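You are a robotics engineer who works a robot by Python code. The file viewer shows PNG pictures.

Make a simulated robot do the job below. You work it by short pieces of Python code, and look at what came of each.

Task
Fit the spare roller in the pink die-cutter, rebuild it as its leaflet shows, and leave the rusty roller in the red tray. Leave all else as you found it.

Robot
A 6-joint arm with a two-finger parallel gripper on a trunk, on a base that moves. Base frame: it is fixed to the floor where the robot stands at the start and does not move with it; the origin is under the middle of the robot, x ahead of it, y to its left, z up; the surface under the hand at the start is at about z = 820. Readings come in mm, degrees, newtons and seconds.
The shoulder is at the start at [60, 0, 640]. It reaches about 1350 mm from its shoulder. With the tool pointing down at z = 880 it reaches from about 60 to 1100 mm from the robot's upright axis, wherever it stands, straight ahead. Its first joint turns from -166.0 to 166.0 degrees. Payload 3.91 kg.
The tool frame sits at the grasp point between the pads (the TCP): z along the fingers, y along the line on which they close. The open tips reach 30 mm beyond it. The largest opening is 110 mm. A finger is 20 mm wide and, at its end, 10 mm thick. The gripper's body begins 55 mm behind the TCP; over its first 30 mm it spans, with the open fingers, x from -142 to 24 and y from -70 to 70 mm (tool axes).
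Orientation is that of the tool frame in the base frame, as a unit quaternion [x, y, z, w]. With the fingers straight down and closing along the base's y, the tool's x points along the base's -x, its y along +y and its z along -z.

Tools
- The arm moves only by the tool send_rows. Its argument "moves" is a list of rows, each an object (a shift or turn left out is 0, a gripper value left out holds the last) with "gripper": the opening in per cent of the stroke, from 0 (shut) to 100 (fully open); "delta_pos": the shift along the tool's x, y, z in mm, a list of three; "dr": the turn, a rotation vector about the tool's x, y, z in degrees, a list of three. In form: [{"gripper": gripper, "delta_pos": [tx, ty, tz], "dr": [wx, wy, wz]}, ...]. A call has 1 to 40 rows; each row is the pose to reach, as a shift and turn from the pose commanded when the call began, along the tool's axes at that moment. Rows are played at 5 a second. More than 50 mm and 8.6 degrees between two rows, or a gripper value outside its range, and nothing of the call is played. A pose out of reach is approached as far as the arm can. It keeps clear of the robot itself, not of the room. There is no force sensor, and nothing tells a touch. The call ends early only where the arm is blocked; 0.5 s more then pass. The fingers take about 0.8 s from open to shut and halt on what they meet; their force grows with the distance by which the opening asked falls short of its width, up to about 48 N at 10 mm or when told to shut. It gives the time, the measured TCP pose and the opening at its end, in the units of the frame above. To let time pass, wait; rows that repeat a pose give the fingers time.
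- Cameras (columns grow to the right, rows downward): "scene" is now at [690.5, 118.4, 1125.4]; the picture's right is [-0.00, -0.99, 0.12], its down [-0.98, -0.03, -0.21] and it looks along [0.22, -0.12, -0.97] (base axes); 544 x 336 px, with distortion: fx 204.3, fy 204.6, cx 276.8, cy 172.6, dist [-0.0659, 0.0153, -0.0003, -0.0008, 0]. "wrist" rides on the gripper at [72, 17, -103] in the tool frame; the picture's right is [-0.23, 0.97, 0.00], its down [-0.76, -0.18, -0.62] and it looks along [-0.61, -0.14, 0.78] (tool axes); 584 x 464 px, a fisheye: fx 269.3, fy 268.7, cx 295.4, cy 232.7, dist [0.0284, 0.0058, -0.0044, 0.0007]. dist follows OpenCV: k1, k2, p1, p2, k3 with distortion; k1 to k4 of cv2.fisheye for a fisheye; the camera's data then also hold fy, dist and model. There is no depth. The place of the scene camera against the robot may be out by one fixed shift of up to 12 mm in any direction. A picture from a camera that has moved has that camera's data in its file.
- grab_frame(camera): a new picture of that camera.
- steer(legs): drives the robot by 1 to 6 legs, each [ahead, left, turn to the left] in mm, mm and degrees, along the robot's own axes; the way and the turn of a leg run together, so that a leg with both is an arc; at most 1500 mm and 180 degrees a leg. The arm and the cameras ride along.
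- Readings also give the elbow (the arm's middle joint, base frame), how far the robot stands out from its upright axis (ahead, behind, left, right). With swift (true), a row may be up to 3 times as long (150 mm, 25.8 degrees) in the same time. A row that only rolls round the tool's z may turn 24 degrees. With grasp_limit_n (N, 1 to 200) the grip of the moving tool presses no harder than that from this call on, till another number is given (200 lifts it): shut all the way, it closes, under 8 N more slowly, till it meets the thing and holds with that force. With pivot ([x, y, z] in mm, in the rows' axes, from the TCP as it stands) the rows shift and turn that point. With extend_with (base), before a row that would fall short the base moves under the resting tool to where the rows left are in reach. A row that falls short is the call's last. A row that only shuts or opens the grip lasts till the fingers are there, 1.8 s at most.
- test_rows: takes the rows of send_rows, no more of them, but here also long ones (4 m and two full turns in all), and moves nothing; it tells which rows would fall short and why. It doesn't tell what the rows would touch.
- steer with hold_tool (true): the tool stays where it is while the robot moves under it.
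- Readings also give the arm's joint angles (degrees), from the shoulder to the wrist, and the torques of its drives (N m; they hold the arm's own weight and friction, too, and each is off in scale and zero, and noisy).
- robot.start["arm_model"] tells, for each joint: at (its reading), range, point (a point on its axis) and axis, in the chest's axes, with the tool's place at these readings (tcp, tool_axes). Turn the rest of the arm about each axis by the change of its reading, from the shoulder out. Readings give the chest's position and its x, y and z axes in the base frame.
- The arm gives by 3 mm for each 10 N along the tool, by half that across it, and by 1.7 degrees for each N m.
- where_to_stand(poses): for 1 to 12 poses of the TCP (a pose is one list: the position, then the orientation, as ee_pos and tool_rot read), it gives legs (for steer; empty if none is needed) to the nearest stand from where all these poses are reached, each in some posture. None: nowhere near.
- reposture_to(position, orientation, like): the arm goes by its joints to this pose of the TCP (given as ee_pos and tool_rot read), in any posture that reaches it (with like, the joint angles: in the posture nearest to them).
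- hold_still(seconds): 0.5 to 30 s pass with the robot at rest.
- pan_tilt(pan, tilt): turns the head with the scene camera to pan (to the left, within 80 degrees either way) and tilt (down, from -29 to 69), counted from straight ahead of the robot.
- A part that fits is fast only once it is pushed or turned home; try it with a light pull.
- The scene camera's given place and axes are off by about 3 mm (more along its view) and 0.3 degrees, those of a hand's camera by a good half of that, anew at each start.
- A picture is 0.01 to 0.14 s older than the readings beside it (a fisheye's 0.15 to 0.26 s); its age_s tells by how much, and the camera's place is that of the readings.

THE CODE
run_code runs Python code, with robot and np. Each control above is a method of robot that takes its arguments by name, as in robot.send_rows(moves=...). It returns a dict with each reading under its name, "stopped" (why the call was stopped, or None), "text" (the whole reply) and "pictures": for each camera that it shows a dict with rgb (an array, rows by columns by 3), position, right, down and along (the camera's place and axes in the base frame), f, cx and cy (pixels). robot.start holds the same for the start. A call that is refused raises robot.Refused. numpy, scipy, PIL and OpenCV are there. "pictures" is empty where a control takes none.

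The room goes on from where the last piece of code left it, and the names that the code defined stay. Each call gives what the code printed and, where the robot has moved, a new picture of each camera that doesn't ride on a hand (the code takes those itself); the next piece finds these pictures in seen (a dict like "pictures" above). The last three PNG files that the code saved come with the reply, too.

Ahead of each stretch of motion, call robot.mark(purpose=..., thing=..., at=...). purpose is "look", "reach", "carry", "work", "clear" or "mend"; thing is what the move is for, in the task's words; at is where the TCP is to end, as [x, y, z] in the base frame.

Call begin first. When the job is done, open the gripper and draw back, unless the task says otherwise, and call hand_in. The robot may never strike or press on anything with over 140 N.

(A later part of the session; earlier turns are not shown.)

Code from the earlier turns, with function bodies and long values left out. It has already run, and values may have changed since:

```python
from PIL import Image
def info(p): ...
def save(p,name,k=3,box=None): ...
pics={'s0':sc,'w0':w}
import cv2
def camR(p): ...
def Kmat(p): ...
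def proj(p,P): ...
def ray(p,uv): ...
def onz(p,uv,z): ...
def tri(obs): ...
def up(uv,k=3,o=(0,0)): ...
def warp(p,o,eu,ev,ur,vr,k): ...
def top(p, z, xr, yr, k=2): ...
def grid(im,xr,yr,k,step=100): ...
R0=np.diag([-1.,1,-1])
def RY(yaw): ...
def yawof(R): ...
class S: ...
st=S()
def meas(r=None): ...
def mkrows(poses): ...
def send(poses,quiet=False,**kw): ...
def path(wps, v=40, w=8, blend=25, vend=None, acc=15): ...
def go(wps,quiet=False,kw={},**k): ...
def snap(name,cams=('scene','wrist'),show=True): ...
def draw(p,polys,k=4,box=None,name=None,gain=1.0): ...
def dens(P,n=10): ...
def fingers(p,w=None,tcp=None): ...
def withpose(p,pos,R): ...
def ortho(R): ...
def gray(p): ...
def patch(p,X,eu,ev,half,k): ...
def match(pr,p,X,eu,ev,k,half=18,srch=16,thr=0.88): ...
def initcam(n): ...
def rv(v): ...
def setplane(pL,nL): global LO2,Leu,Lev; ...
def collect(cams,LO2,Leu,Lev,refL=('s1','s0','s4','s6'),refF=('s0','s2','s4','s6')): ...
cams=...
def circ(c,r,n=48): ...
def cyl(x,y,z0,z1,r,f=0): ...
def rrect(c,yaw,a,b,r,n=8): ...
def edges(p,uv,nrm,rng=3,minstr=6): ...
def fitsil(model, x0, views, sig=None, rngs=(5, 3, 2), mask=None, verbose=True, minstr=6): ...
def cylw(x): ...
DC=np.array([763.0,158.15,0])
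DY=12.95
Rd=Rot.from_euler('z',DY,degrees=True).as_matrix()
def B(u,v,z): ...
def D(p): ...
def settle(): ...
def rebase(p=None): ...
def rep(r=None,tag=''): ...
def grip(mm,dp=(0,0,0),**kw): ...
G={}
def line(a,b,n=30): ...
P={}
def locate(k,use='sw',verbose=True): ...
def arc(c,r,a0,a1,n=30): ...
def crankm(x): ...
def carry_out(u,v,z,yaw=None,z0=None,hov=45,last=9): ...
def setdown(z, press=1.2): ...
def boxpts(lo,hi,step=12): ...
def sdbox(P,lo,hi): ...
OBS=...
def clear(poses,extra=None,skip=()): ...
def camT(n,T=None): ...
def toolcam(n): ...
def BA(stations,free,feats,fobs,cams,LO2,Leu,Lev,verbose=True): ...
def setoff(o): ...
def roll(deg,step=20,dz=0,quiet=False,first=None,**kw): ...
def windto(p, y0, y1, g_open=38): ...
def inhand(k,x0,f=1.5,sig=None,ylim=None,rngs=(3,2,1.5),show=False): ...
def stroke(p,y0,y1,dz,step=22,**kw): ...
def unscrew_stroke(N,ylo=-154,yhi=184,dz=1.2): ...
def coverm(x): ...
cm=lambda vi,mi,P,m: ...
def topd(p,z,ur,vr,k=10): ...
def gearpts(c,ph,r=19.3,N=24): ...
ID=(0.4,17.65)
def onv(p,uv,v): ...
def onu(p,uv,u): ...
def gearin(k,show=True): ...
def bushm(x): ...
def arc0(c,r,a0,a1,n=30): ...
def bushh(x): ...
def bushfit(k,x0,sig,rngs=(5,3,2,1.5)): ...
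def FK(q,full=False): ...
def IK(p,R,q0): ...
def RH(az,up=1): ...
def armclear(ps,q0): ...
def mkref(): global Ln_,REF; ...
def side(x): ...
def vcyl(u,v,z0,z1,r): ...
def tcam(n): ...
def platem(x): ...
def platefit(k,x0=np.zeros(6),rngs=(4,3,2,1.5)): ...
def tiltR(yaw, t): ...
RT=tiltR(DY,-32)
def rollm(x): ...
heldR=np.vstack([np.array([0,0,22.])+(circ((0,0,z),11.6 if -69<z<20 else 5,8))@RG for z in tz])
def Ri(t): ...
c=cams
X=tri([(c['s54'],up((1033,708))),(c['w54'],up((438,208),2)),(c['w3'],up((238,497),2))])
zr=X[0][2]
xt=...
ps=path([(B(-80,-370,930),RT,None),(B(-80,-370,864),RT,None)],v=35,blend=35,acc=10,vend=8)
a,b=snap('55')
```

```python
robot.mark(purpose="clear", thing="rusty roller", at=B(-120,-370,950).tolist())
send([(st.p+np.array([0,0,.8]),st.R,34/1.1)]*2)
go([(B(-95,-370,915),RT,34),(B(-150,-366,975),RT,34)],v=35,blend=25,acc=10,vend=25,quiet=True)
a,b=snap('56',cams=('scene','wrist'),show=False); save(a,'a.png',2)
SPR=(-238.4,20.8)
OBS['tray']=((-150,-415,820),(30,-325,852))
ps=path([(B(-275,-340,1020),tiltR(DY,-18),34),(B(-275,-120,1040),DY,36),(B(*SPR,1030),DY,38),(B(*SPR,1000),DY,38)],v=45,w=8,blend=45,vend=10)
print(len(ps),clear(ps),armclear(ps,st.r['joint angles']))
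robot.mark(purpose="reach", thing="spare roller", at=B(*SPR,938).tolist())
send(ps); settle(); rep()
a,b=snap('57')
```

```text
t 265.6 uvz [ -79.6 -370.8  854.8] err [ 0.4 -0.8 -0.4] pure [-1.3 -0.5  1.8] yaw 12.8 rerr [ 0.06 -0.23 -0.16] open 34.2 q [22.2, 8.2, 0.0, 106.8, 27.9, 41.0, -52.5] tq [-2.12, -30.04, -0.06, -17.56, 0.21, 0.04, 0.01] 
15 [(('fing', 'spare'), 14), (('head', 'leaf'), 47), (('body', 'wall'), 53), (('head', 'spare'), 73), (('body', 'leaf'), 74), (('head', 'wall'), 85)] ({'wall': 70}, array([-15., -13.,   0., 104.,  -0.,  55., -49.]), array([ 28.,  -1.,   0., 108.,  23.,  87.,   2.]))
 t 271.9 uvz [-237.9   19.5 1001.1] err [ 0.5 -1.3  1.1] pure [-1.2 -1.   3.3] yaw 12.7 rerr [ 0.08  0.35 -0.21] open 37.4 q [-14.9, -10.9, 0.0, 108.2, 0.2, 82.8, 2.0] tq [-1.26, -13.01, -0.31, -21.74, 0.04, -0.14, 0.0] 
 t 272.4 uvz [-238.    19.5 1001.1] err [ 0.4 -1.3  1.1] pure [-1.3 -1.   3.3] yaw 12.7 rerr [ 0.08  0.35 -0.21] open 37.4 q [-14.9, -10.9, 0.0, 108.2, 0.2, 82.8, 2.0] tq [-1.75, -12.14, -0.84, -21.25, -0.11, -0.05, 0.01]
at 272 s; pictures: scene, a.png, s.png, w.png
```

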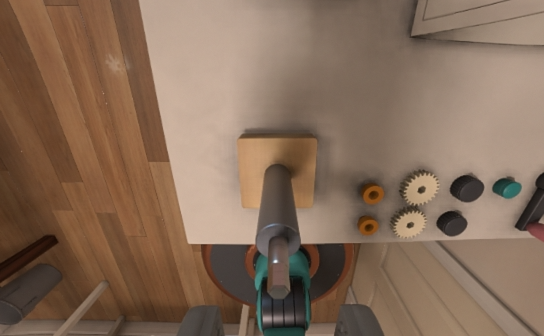

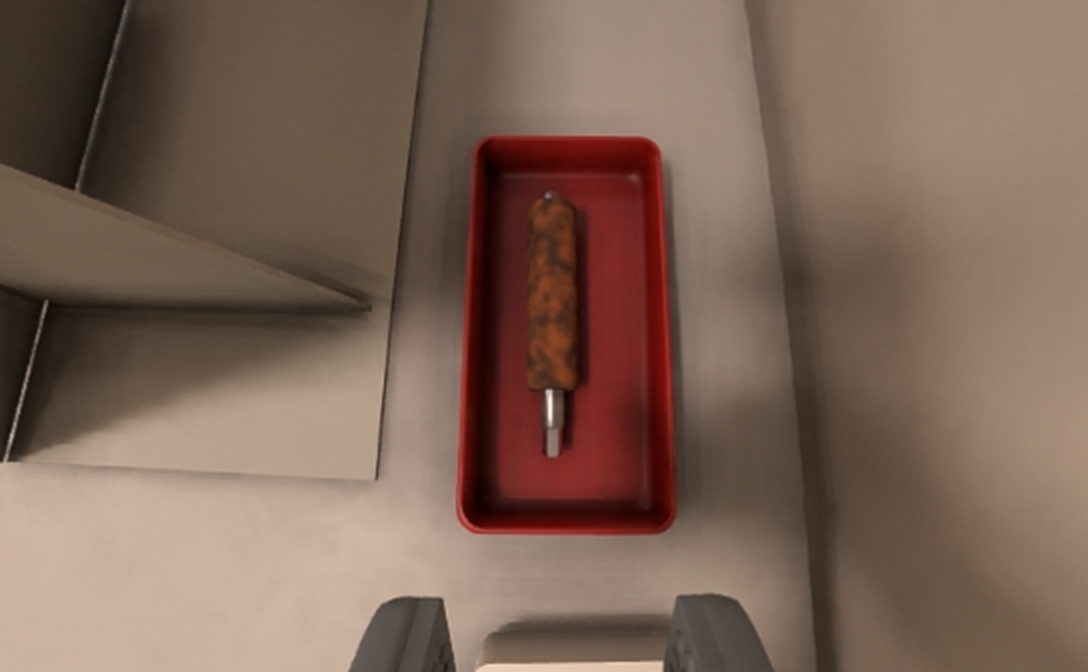

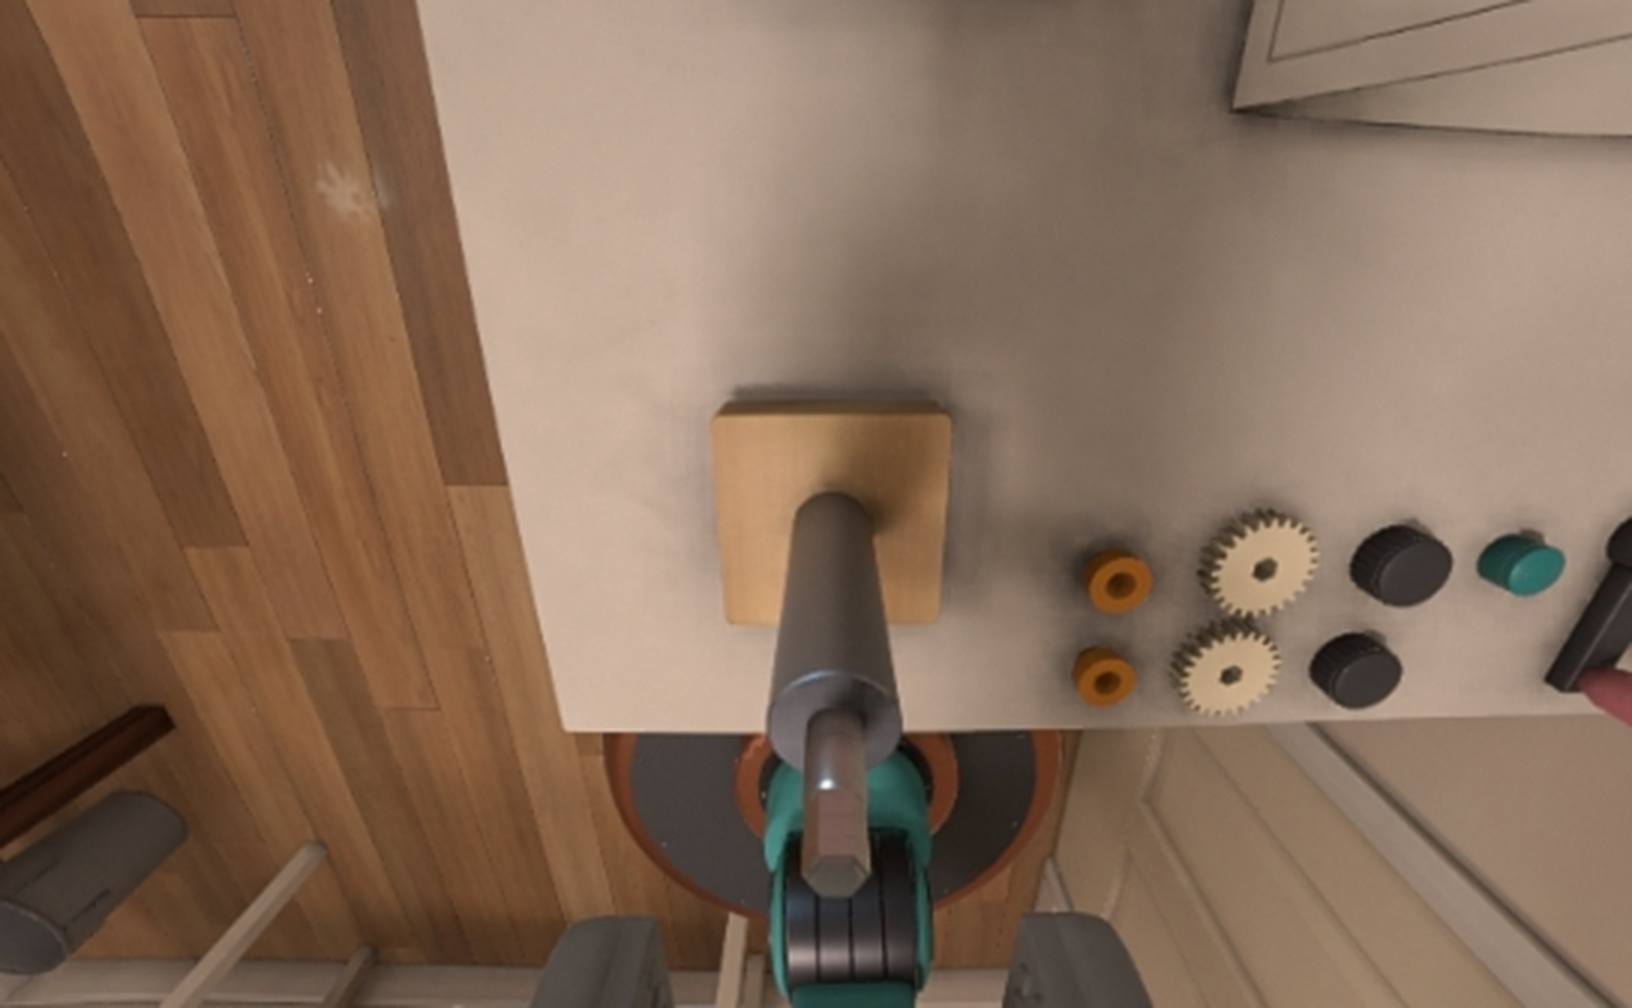

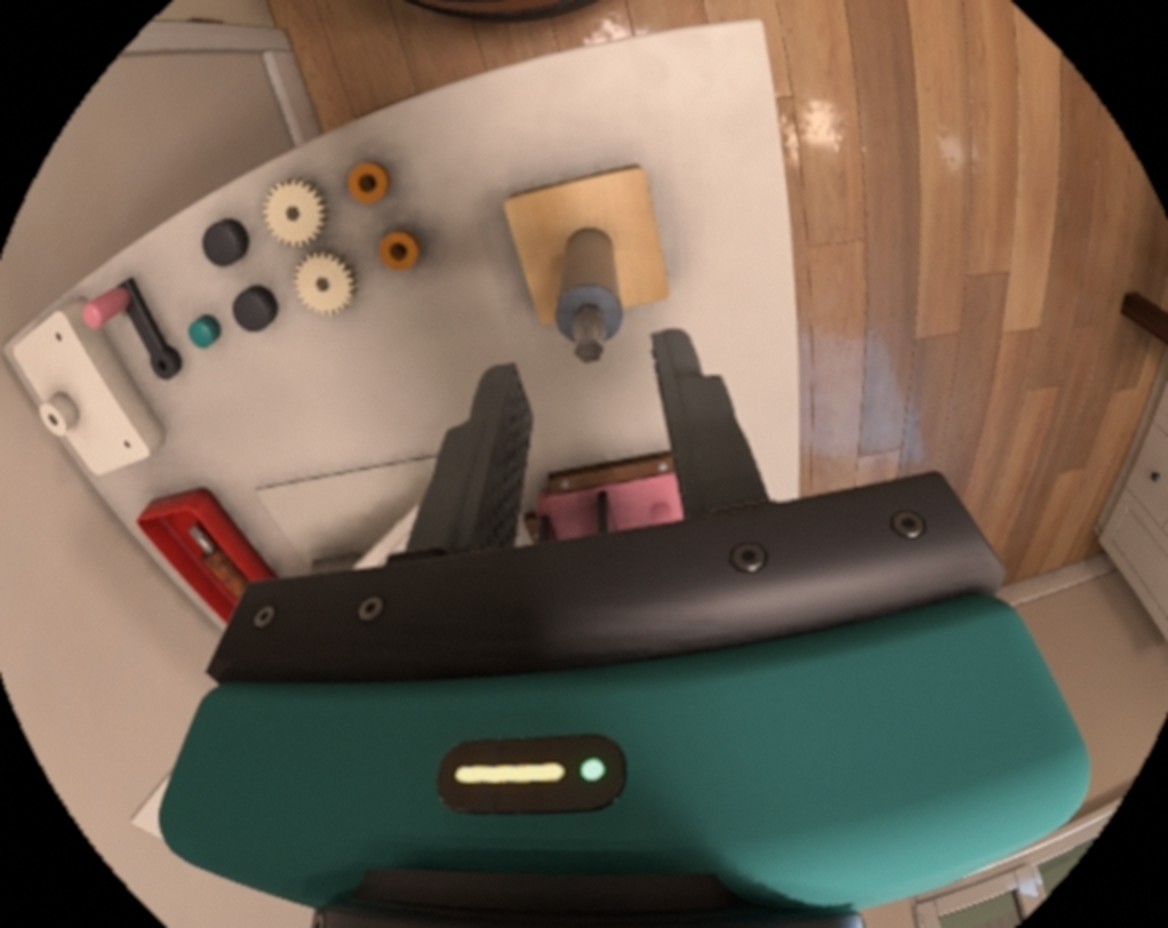

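```python
locate('57'); c=cams
def sparem(x): return [(cyl(*B(x[0],x[1],0)[:2],x[2],x[2]+88,11.6),'hull'),(arc(B(x[0],x[1],x[2]+88),11.6,0,360),'curve')]
xsp=fitsil(sparem,[-238.4,20.8,841],[c['s57'],c['w57']],rngs=(3,2,1.5),minstr=3)
def hexp(c_,R_,a0): return dens(arc(c_,R_,a0,a0+360,7),8)
pol=[circ(B(xsp[0],xsp[1],xsp[2]),11.6),circ(B(xsp[0],xsp[1],xsp[2]+88),11.6),hexp(B(xsp[0],xsp[1],xsp[2]+115.5),4.6,30)]
a=draw(c['s57'],pol,6,(235,150,325,310),gain=1.4); b=draw(c['w57'],pol,12,(265,105,325,185),gain=1.4); Image.fromarray(np.hstack([a,b])).save('a.png')
for k in P: print(k,D(P[k][0]))
a=topd(c['s57'],831,(-335,-235),(-260,-55),6); b=topd(c['w57'],831,(-335,-235),(-260,-55),6); Image.fromarray(np.vstack([a,b])).save('b.png')
```

```text
locate 57 [-237.87   19.88 1000.85] d [ 0.12  0.41 -0.25] [ 0.04 -0.15  0.05] {'s': (31, 0.19), 'w': (31, 0.3)}
[-239.47   20.23  841.57] [(107, 0.23), (51, 0.68), (72, 0.26), (41, 0.29)]
cap [-261.95 -231.54  850.6 ]
crank [-277.75 -282.39  851.  ]
nutF [-306.79 -183.36  850.  ]
nutN [-262.2  -183.97  854.  ]
cover [-265.07 -380.32  857.7 ]
gearI [-305.86 -130.22  850.9 ]
gearD [-259.94 -131.34  852.6 ]
bushI [-305.54  -79.29  857.8 ]
bushD [-265.42  -77.95  856.7 ]
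plate [190.21 166.77 824.7 ]
at 272 s; pictures: a.png, b.png
```

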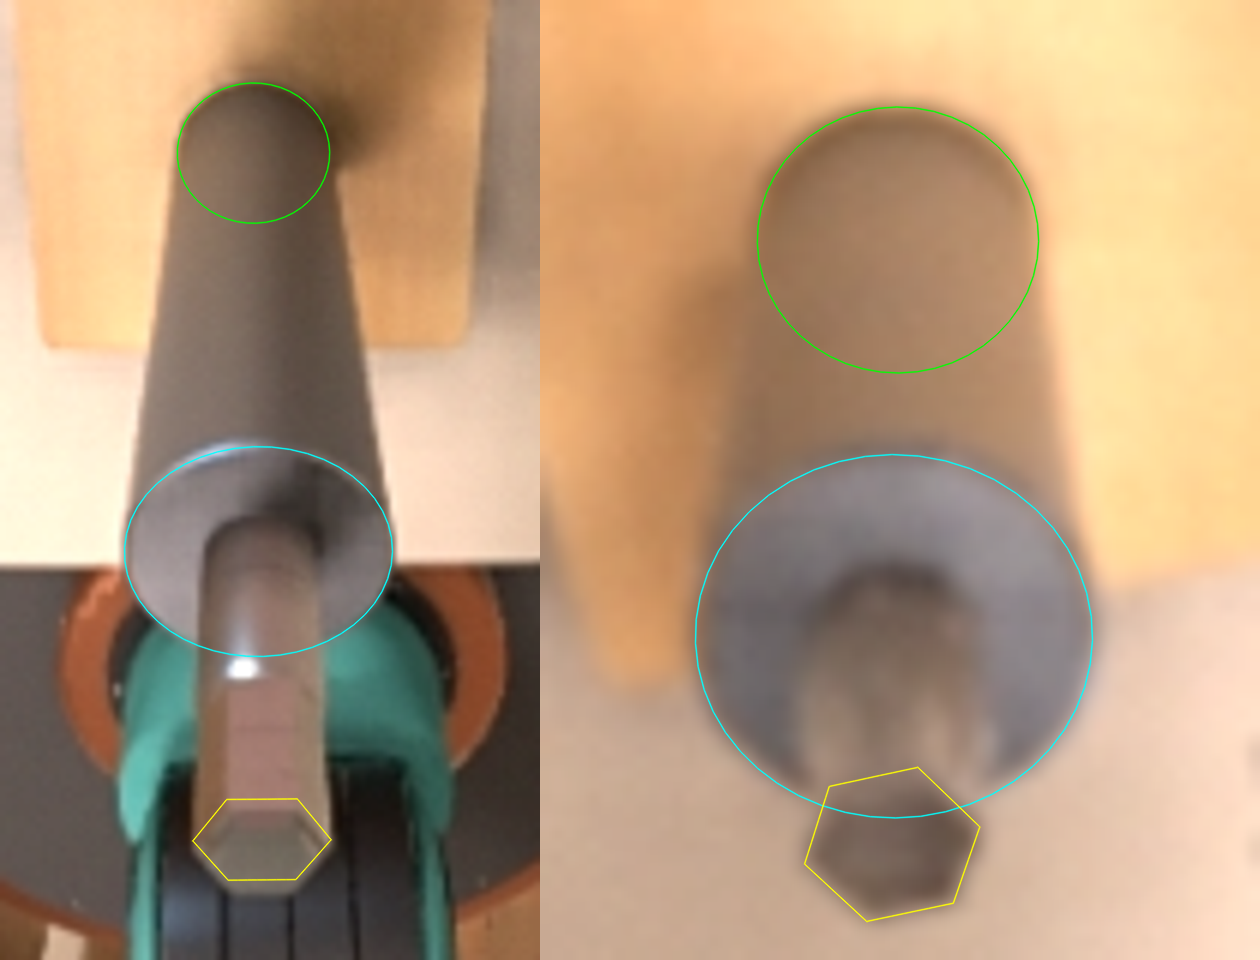

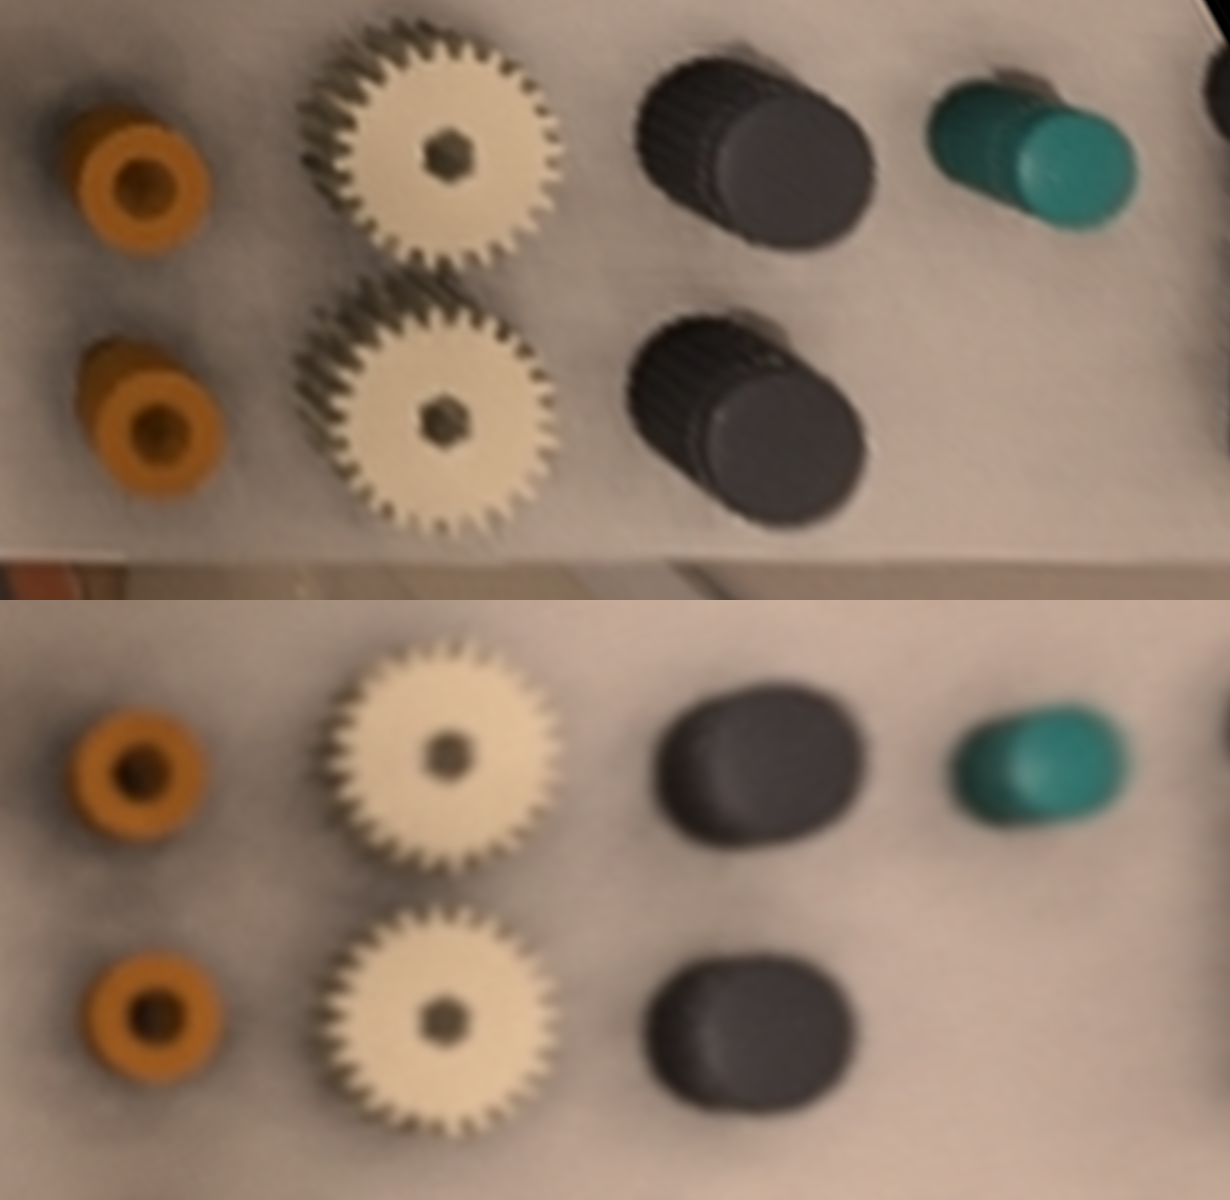

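```python
SPR=(-239.7,20.2); setoff((-1.7,-0.5,2.0))
go([(B(*SPR,975),DY+25,36),(B(*SPR,937),DY+30,35)],v=20,w=7,acc=8,vend=4,blend=10)
robot.mark(purpose="carry", thing="spare roller", at=B(*ID,929).tolist())
send([(st.p,st.R,0)],grasp_limit_n=200); G['spare']=meas()
a,b=snap('58',show=False)
go([(st.p+np.array([0,0,30]),None,None)],v=8,acc=3,vend=8)
a,b=snap('59')
```

```text
t 274.5 uvz [-241.1   21.   936.1] err [-1.4  0.8 -0.9] pure [-3.1  0.3  1.1] yaw 42.7 rerr [ 0.06  0.15 -0.24] open 35.4 q [-15.0, -10.6, 0.0, 114.7, 0.1, 75.9, -27.7] tq [-0.81, -13.26, -0.2, -21.52, 0.03, -0.15, 0.01] 
 t 275.0 uvz [-240.8   20.3  936.1] err [-1.1  0.1 -0.9] pure [-2.8 -0.4  1.1] yaw 43.2 rerr [0.06 0.15 0.23] open 23.0 q [-15.1, -10.6, 0.0, 114.6, 0.0, 75.9, -28.0] tq [-2.15, -13.01, 0.5, -20.7, 0.27, -0.14, 0.1] 
 t 276.4 uvz [-240.    20.6  966.6] err [-0.3  0.5 -0.4] pure [-2.  -0.   1.6] yaw 43.2 rerr [0.11 0.04 0.23] open 23.0 q [-14.9, -11.0, 0.0, 111.9, 0.1, 79.1, -28.2] tq [-1.56, -13.76, -0.45, -22.76, -0.06, -0.05, 0.01]
at 276 s; pictures: scene, s.png, w.png
```

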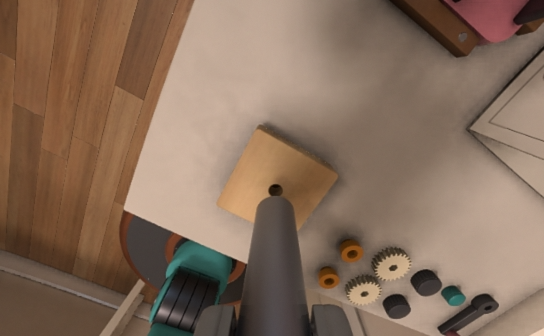

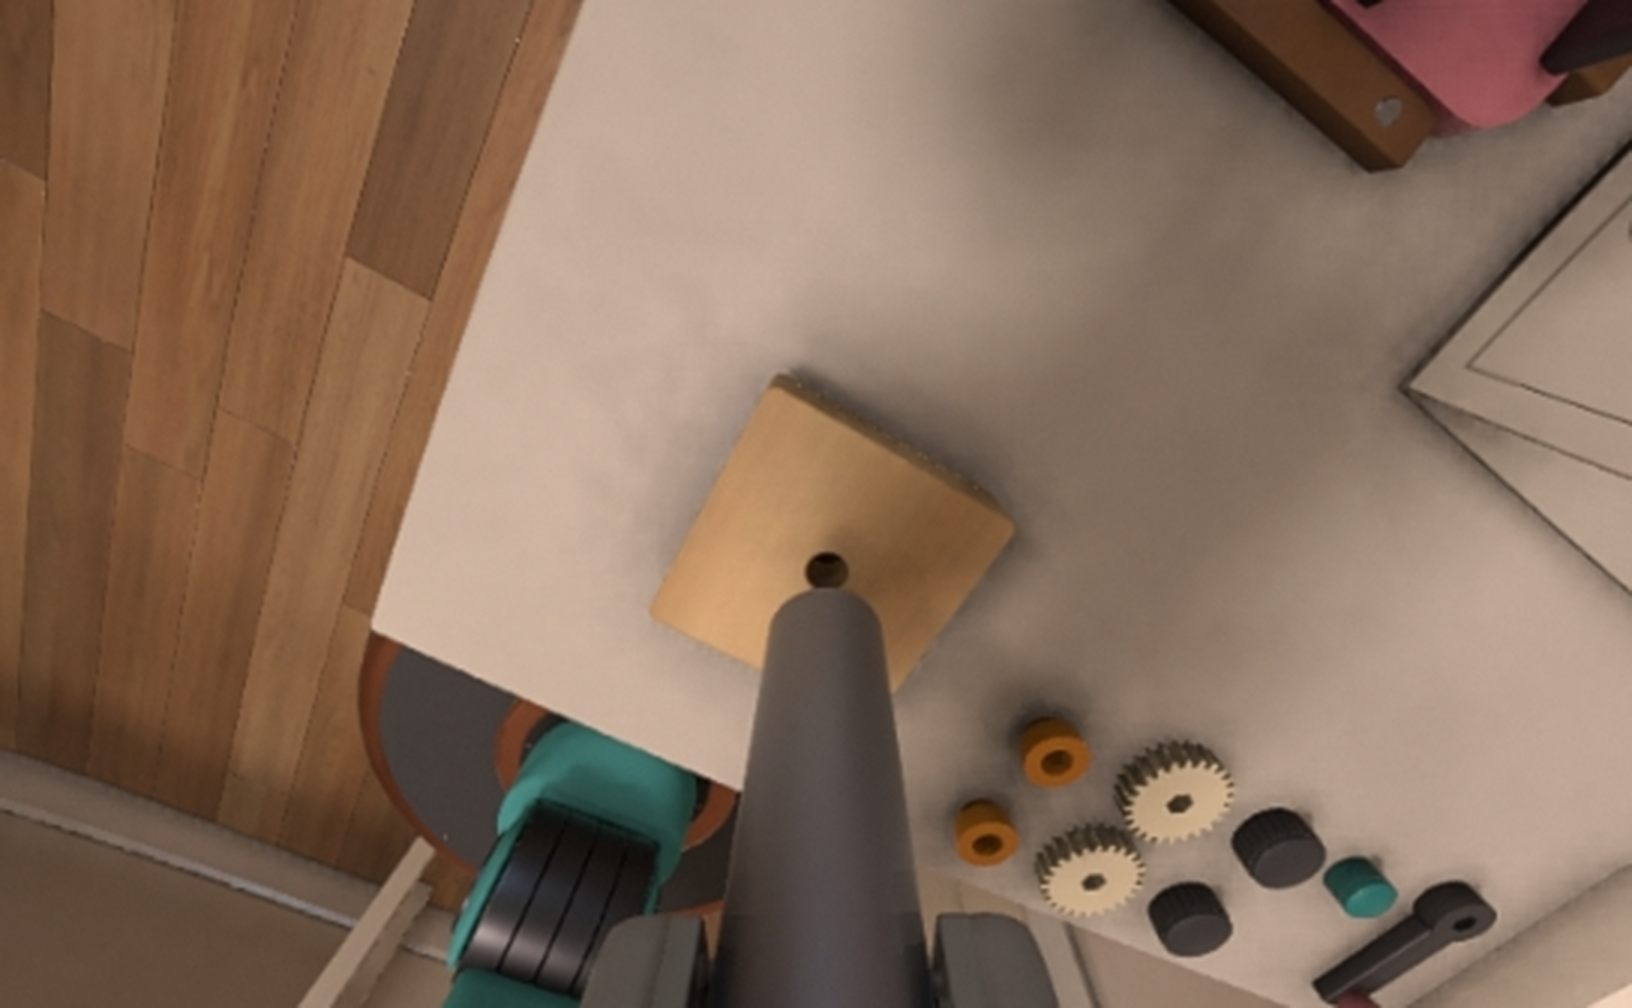

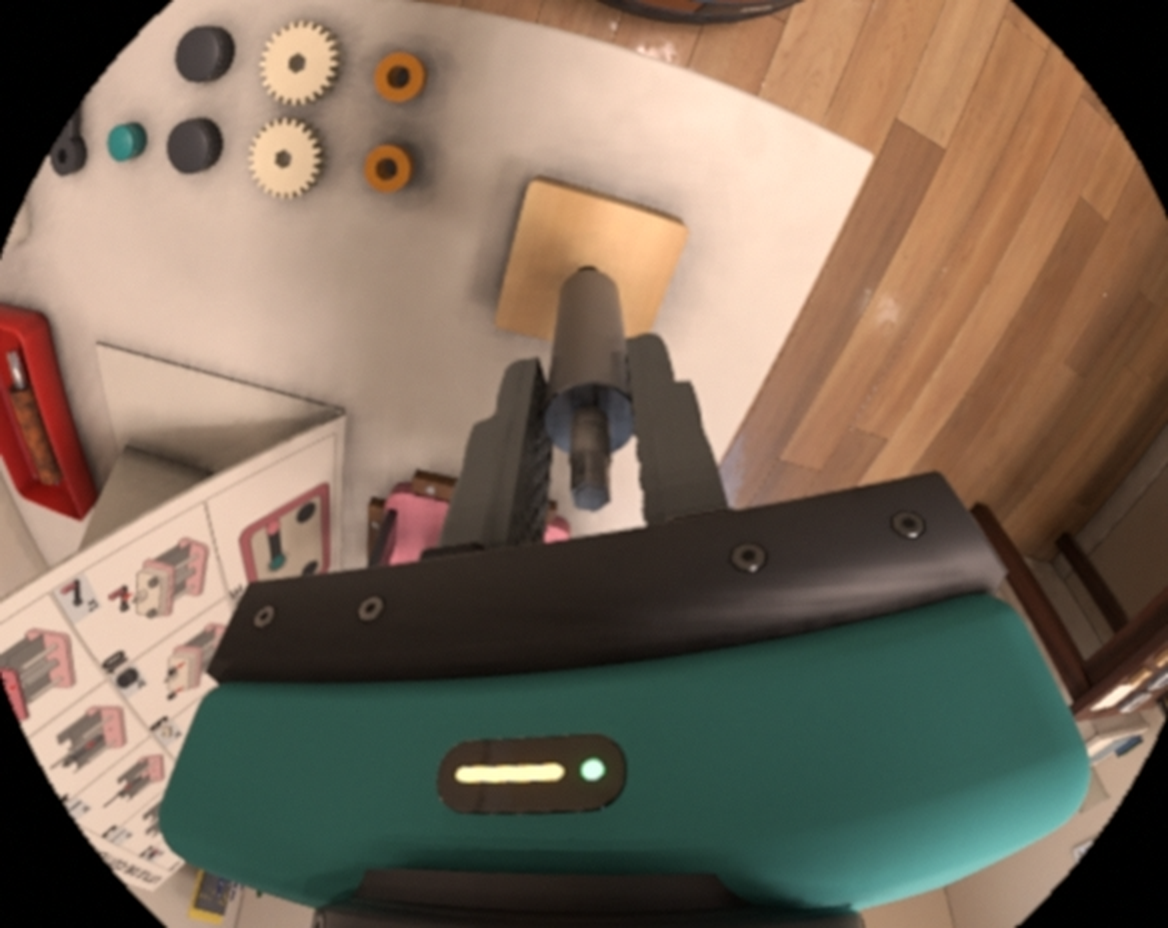

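```python
OBS.pop('spare'); OBS['block']=((-275,-15,820),(-204,56,842))
heldS=np.vstack([circ((0,0,z),11.6,8) for z in np.linspace(7,103,9)])
ps=path([(B(-130,95,985),DY+65,None),(B(-15,100,985),DY+90,None),(B(0.3,18.2,978),DY+90,None),(B(0.3,18.2,966),DY+90,None)],v=40,w=8,blend=35,acc=10,vend=6)
print(len(ps),clear([(p,R,21) for p,R,g in ps],heldS),armclear(ps,st.r['joint angles']))
send(ps); settle(); rep()
a,b=snap('60')
```

```text
15 [(('held', 'guides'), 13), (('fing', 'rodN'), 17), (('fing', 'rodF'), 17), (('held', 'shaft'), 20), (('fing', 'guides'), 20), (('fing', 'shaft'), 21)] ({}, array([-22., -10.,   0.,  85.,  -0.,  79., -89.]), array([-14.,  12.,   0., 111.,  -0.,  83., -29.]))
 t 279.9 uvz [  0.1  18.7 965.7] err [-0.2  0.5 -0.3] pure [-1.9  0.   1.7] yaw 102.9 rerr [-0.09  0.07 -0.04] open 23.0 q [-14.2, 12.0, 0.0, 86.6, -0.2, 81.2, -88.8] tq [-2.11, -37.37, -0.11, -23.54, 0.13, -0.07, 0.11] 
 t 280.4 uvz [  0.4  19.  965.3] err [ 0.1  0.8 -0.7] pure [-1.6  0.3  1.3] yaw 102.9 rerr [-0.09  0.07 -0.04] open 23.0 q [-14.3, 12.0, 0.0, 86.6, -0.2, 81.2, -88.7] tq [-2.21, -38.3, -0.29, -22.56, 0.0, 0.1, 0.05]
at 280 s; pictures: scene, s.png, w.png
```

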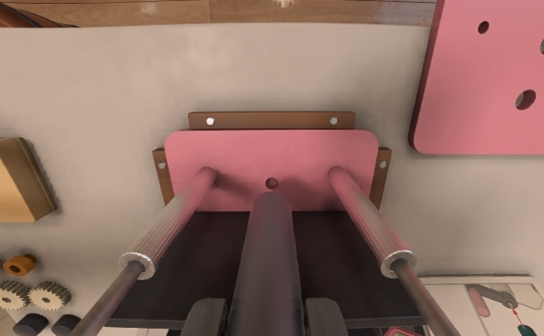

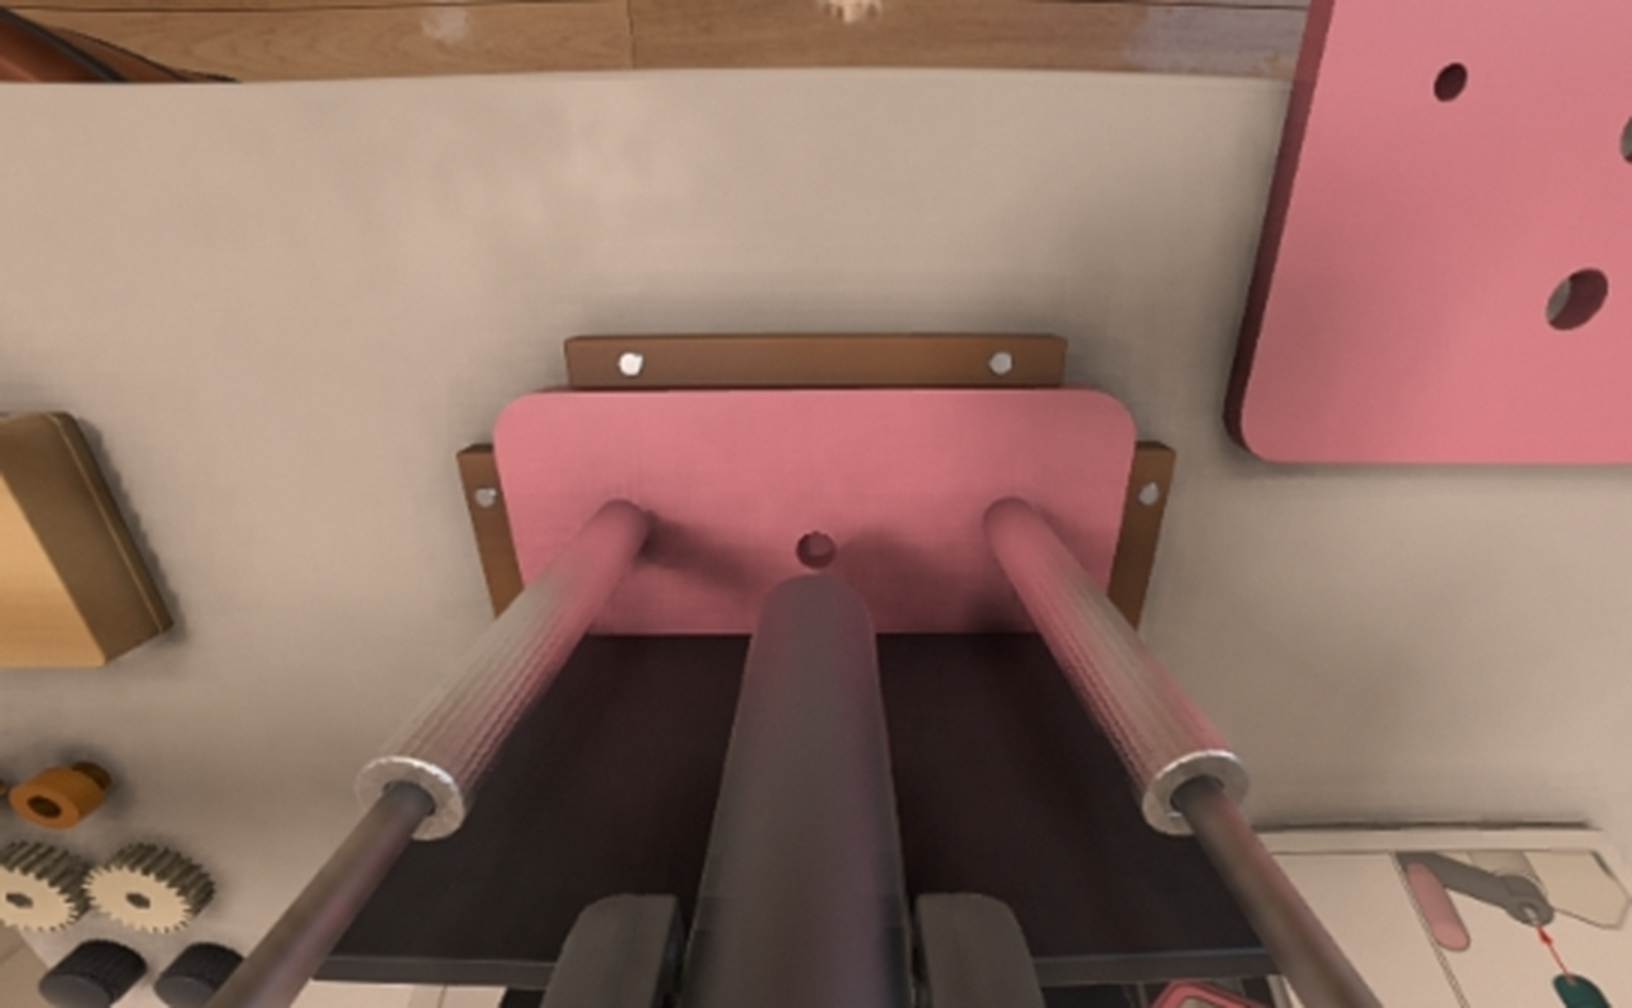

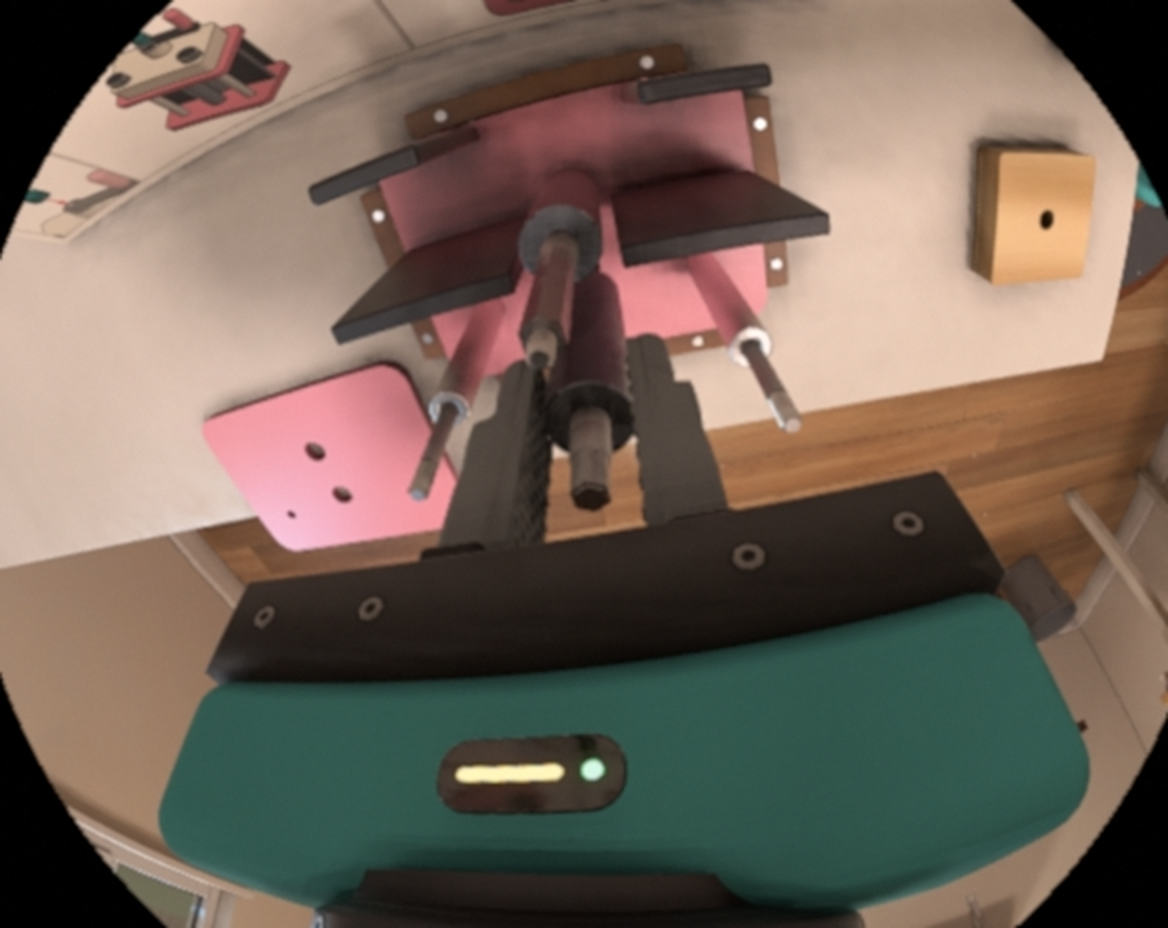

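```python
def rollh(x):
    top=np.array(x[:3]); bot=np.array([x[3],x[4],x[2]-88]); return [(np.vstack([circ(top,11.6),circ(bot,11.6)]),'hull')]
def rollfit(k,x0,views='sw'):
    tv=[toolcam(c_+k) for c_ in views]
    def mk(vi,mi,P,m):
        if views[vi]=='s': return m[:,1]<292
        return (m[:,1]<165)|(P[:,2]>-10)&(np.abs(P[:,1])>6)&(np.abs(P[:,1])<10)&(P[:,0]>0)
    x=fitsil(rollh,x0,tv,sig=[2,1,1,3,2],rngs=(3,2,1.5),mask=mk,minstr=2.5)
    pol=[circ(x[:3],11.6),circ((x[3],x[4],x[2]-88),11.6)]
    ims=[draw(toolcam('s'+k),pol,6,(230,170,320,336),gain=1.5),draw(toolcam('w'+k),pol,8.3,(260,120,330,240),gain=1.7)]
    h=min(i.shape[0] for i in ims); Image.fromarray(np.hstack([i[:h] for i in ims])).save('a.png')
    return x
x59=rollfit('59',[1.0,0,-6.7,1,0]); x60=rollfit('60',x59)
T60=locate('60'); q=cams['s60']
xh60=fitsil(lambda x:[(circ(B(x[0],x[1],833.05),5.1),'curve')],[0.3,18.2],[q],rngs=(3,2,1.5),minstr=2)
t,R=T60
for x in(x59,x60): print('roller bottom',D(t+R@R0@np.array([x[3],x[4],x[2]-88])),'top',D(t+R@R0@x[:3]))
xb_=fitsil(lambda x:[(rrect(B(x[0],x[1],x[2]),DY+x[3],159.3,119.7,14.2),'curve')],[0.3,0,833,0],[cams['s60'],cams['w60']],sig=[2,2,2,1],rngs=(3,2,1.5))
```

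```text
[ 1.33  0.11 -8.07  0.88 -0.35] [(108, 0.28), (43, 0.19)]
[ 0.57  0.49 -7.63  1.02 -0.03] [(67, 0.17), (33, 0.15)]
locate 60 [  0.27  18.58 965.59] d [-0.11 -0.47  0.29] [-0.04 -0.02 -0.02] {'w': (11, 0.16)}
[ 0.26 18.53] [(20, 0.1)]
roller bottom [  0.48  19.26 869.51] top [  0.15  19.9  957.51]
roller bottom [  0.17  19.41 869.96] top [ -0.23  19.13 957.96]
[  0.31   0.52 833.     0.11] [(185, 0.15), (174, 0.26)]
at 280 s; pictures: a.png
```

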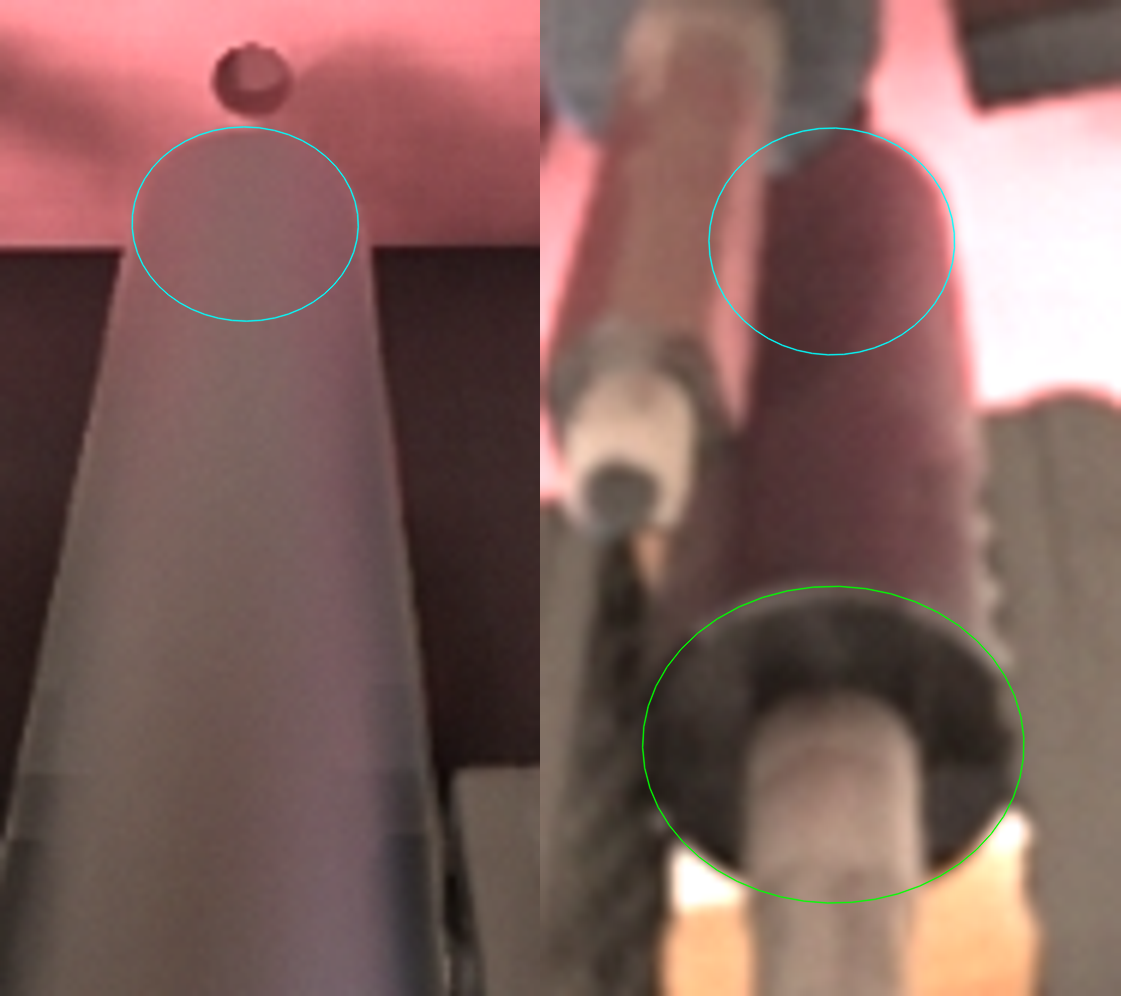

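```python
# screws of the fixed cleats as landmarks
def blob(p,uv,r=4):
    g=cv2.GaussianBlur(p['rgb'][...,2].astype(np.float32),(0,0),.6); u,v=uv
    for it in range(3):
        x0,y0=int(round(u))-r,int(round(v))-r; w=g[y0:y0+2*r+1,x0:x0+2*r+1]
        if w.shape!=(2*r+1,2*r+1) or x0<0 or y0<0: return None
        w=np.clip(w-(np.median(w)+w.max())/2,0,None); w=np.minimum(w,w.max()*.5); 
        if w.sum()<=0: return None
        yy,xx=np.mgrid[:2*r+1,:2*r+1]; u,v=x0+(w*xx).sum()/w.sum(),y0+(w*yy).sum()/w.sum()
    return np.array([u,v])
def basefit(k,views='s',z=833.0):
    vs=[camT(c_+k) for c_ in views]
    x=fitsil(lambda x:[(rrect(B(x[0],x[1],x[2]),DY+.1,159.3,119.7,14.2),'curve')],[0.3,0.3,z],vs,sig=[2,2,1],rngs=(3,2,1.5),verbose=False,mask=lambda vi,mi,P,m:((P-DC)@Rd)[:,1]>25)
    return x
print(basefit('60'))
def rollerr(k):
    t,R=pics['s'+k]['tcp']; b=basefit(k); pb=D(t+R@R0@np.array([.95,-.2,-95.8]))
    e=pb[:2]-(b[:2]+np.array([-0.05,18.0])); print('base',b.round(2),'roller bottom',pb,'misalignment',e.round(2)); return e
e=rollerr('60')
robot.mark(purpose="work", thing="spare roller", at=B(0.3,17.5,929).tolist())
go([(st.p+Rd@np.array([-e[0]*.7,-e[1]*.7,939.3-965.4]),None,None)],v=10,acc=5,vend=3)
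a,b=snap('61',show=False); e=rollerr('61')
```

```text
[  0.40745888   0.93518435 832.54242773]
base [  0.41   0.94 832.54] roller bottom [  0.43  19.88 869.5 ] misalignment [0.07 0.94]
 t 281.9 uvz [ -0.1  18.3 938.5] err [-0.3  0.8 -1.4] pure [-2.   0.3  0.6] yaw 102.9 rerr [-0.09  0.07 -0.04] open 23.0 q [-14.2, 12.2, 0.0, 89.1, -0.2, 78.5, -88.8] tq [-1.48, -38.53, -0.66, -23.29, -0.02, 0.18, 0.14] 
base [  0.46   1.22 831.93] roller bottom [ -0.04  19.17 842.7 ] misalignment [-0.45 -0.05]
at 282 s; pictures: scene
```

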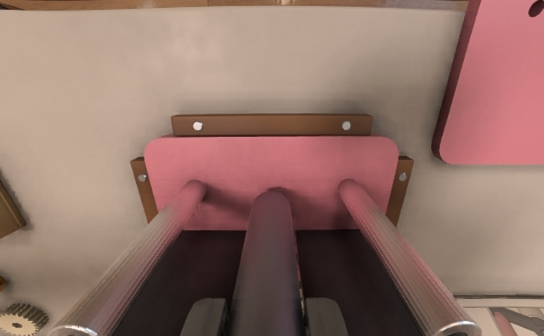

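```python
go([(st.p+Rd@np.array([0.3,0,-6.5]),None,None)],v=3,acc=2,vend=3)
```

```text
t 282.9 uvz [  1.1  18.2 932.2] err [ 0.5  0.6 -1.2] pure [-1.2  0.1  0.8] yaw 102.9 rerr [-0.09  0.07 -0.04] open 23.0 q [-14.2, 12.3, 0.0, 89.7, -0.1, 77.9, -88.8] tq [-1.7, -38.34, -0.18, -22.6, 0.03, -0.01, 0.04]
at 283 s; pictures: scene
```

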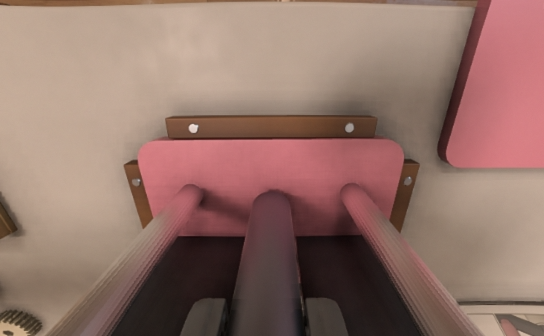

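```python
go([(st.p+np.array([0,0,-6.8]),None,None)],v=3,acc=3,vend=3)
a,b=snap('62',show=False); e=rollerr('62'); x=rollfit('62',x60)
```

```text
t 283.8 uvz [  0.2  18.8 927.8] err [-0.3  1.2  1.2] pure [-2.   0.7  3.2] yaw 103.1 rerr [-0.25  0.05  0.12] open 23.0 q [-14.3, 12.4, 0.0, 89.9, -0.3, 77.5, -88.6] tq [-1.86, -33.53, -0.23, -19.9, 0.49, 0.01, -0.05] 
base [ -0.1    0.57 831.4 ] roller bottom [  0.23  19.34 832.  ] misalignment [0.38 0.77]
[ 0.45  0.55 -7.52  1.01  0.01] [(79, 0.18), (29, 0.25)]
at 284 s; pictures: scene, a.png
```

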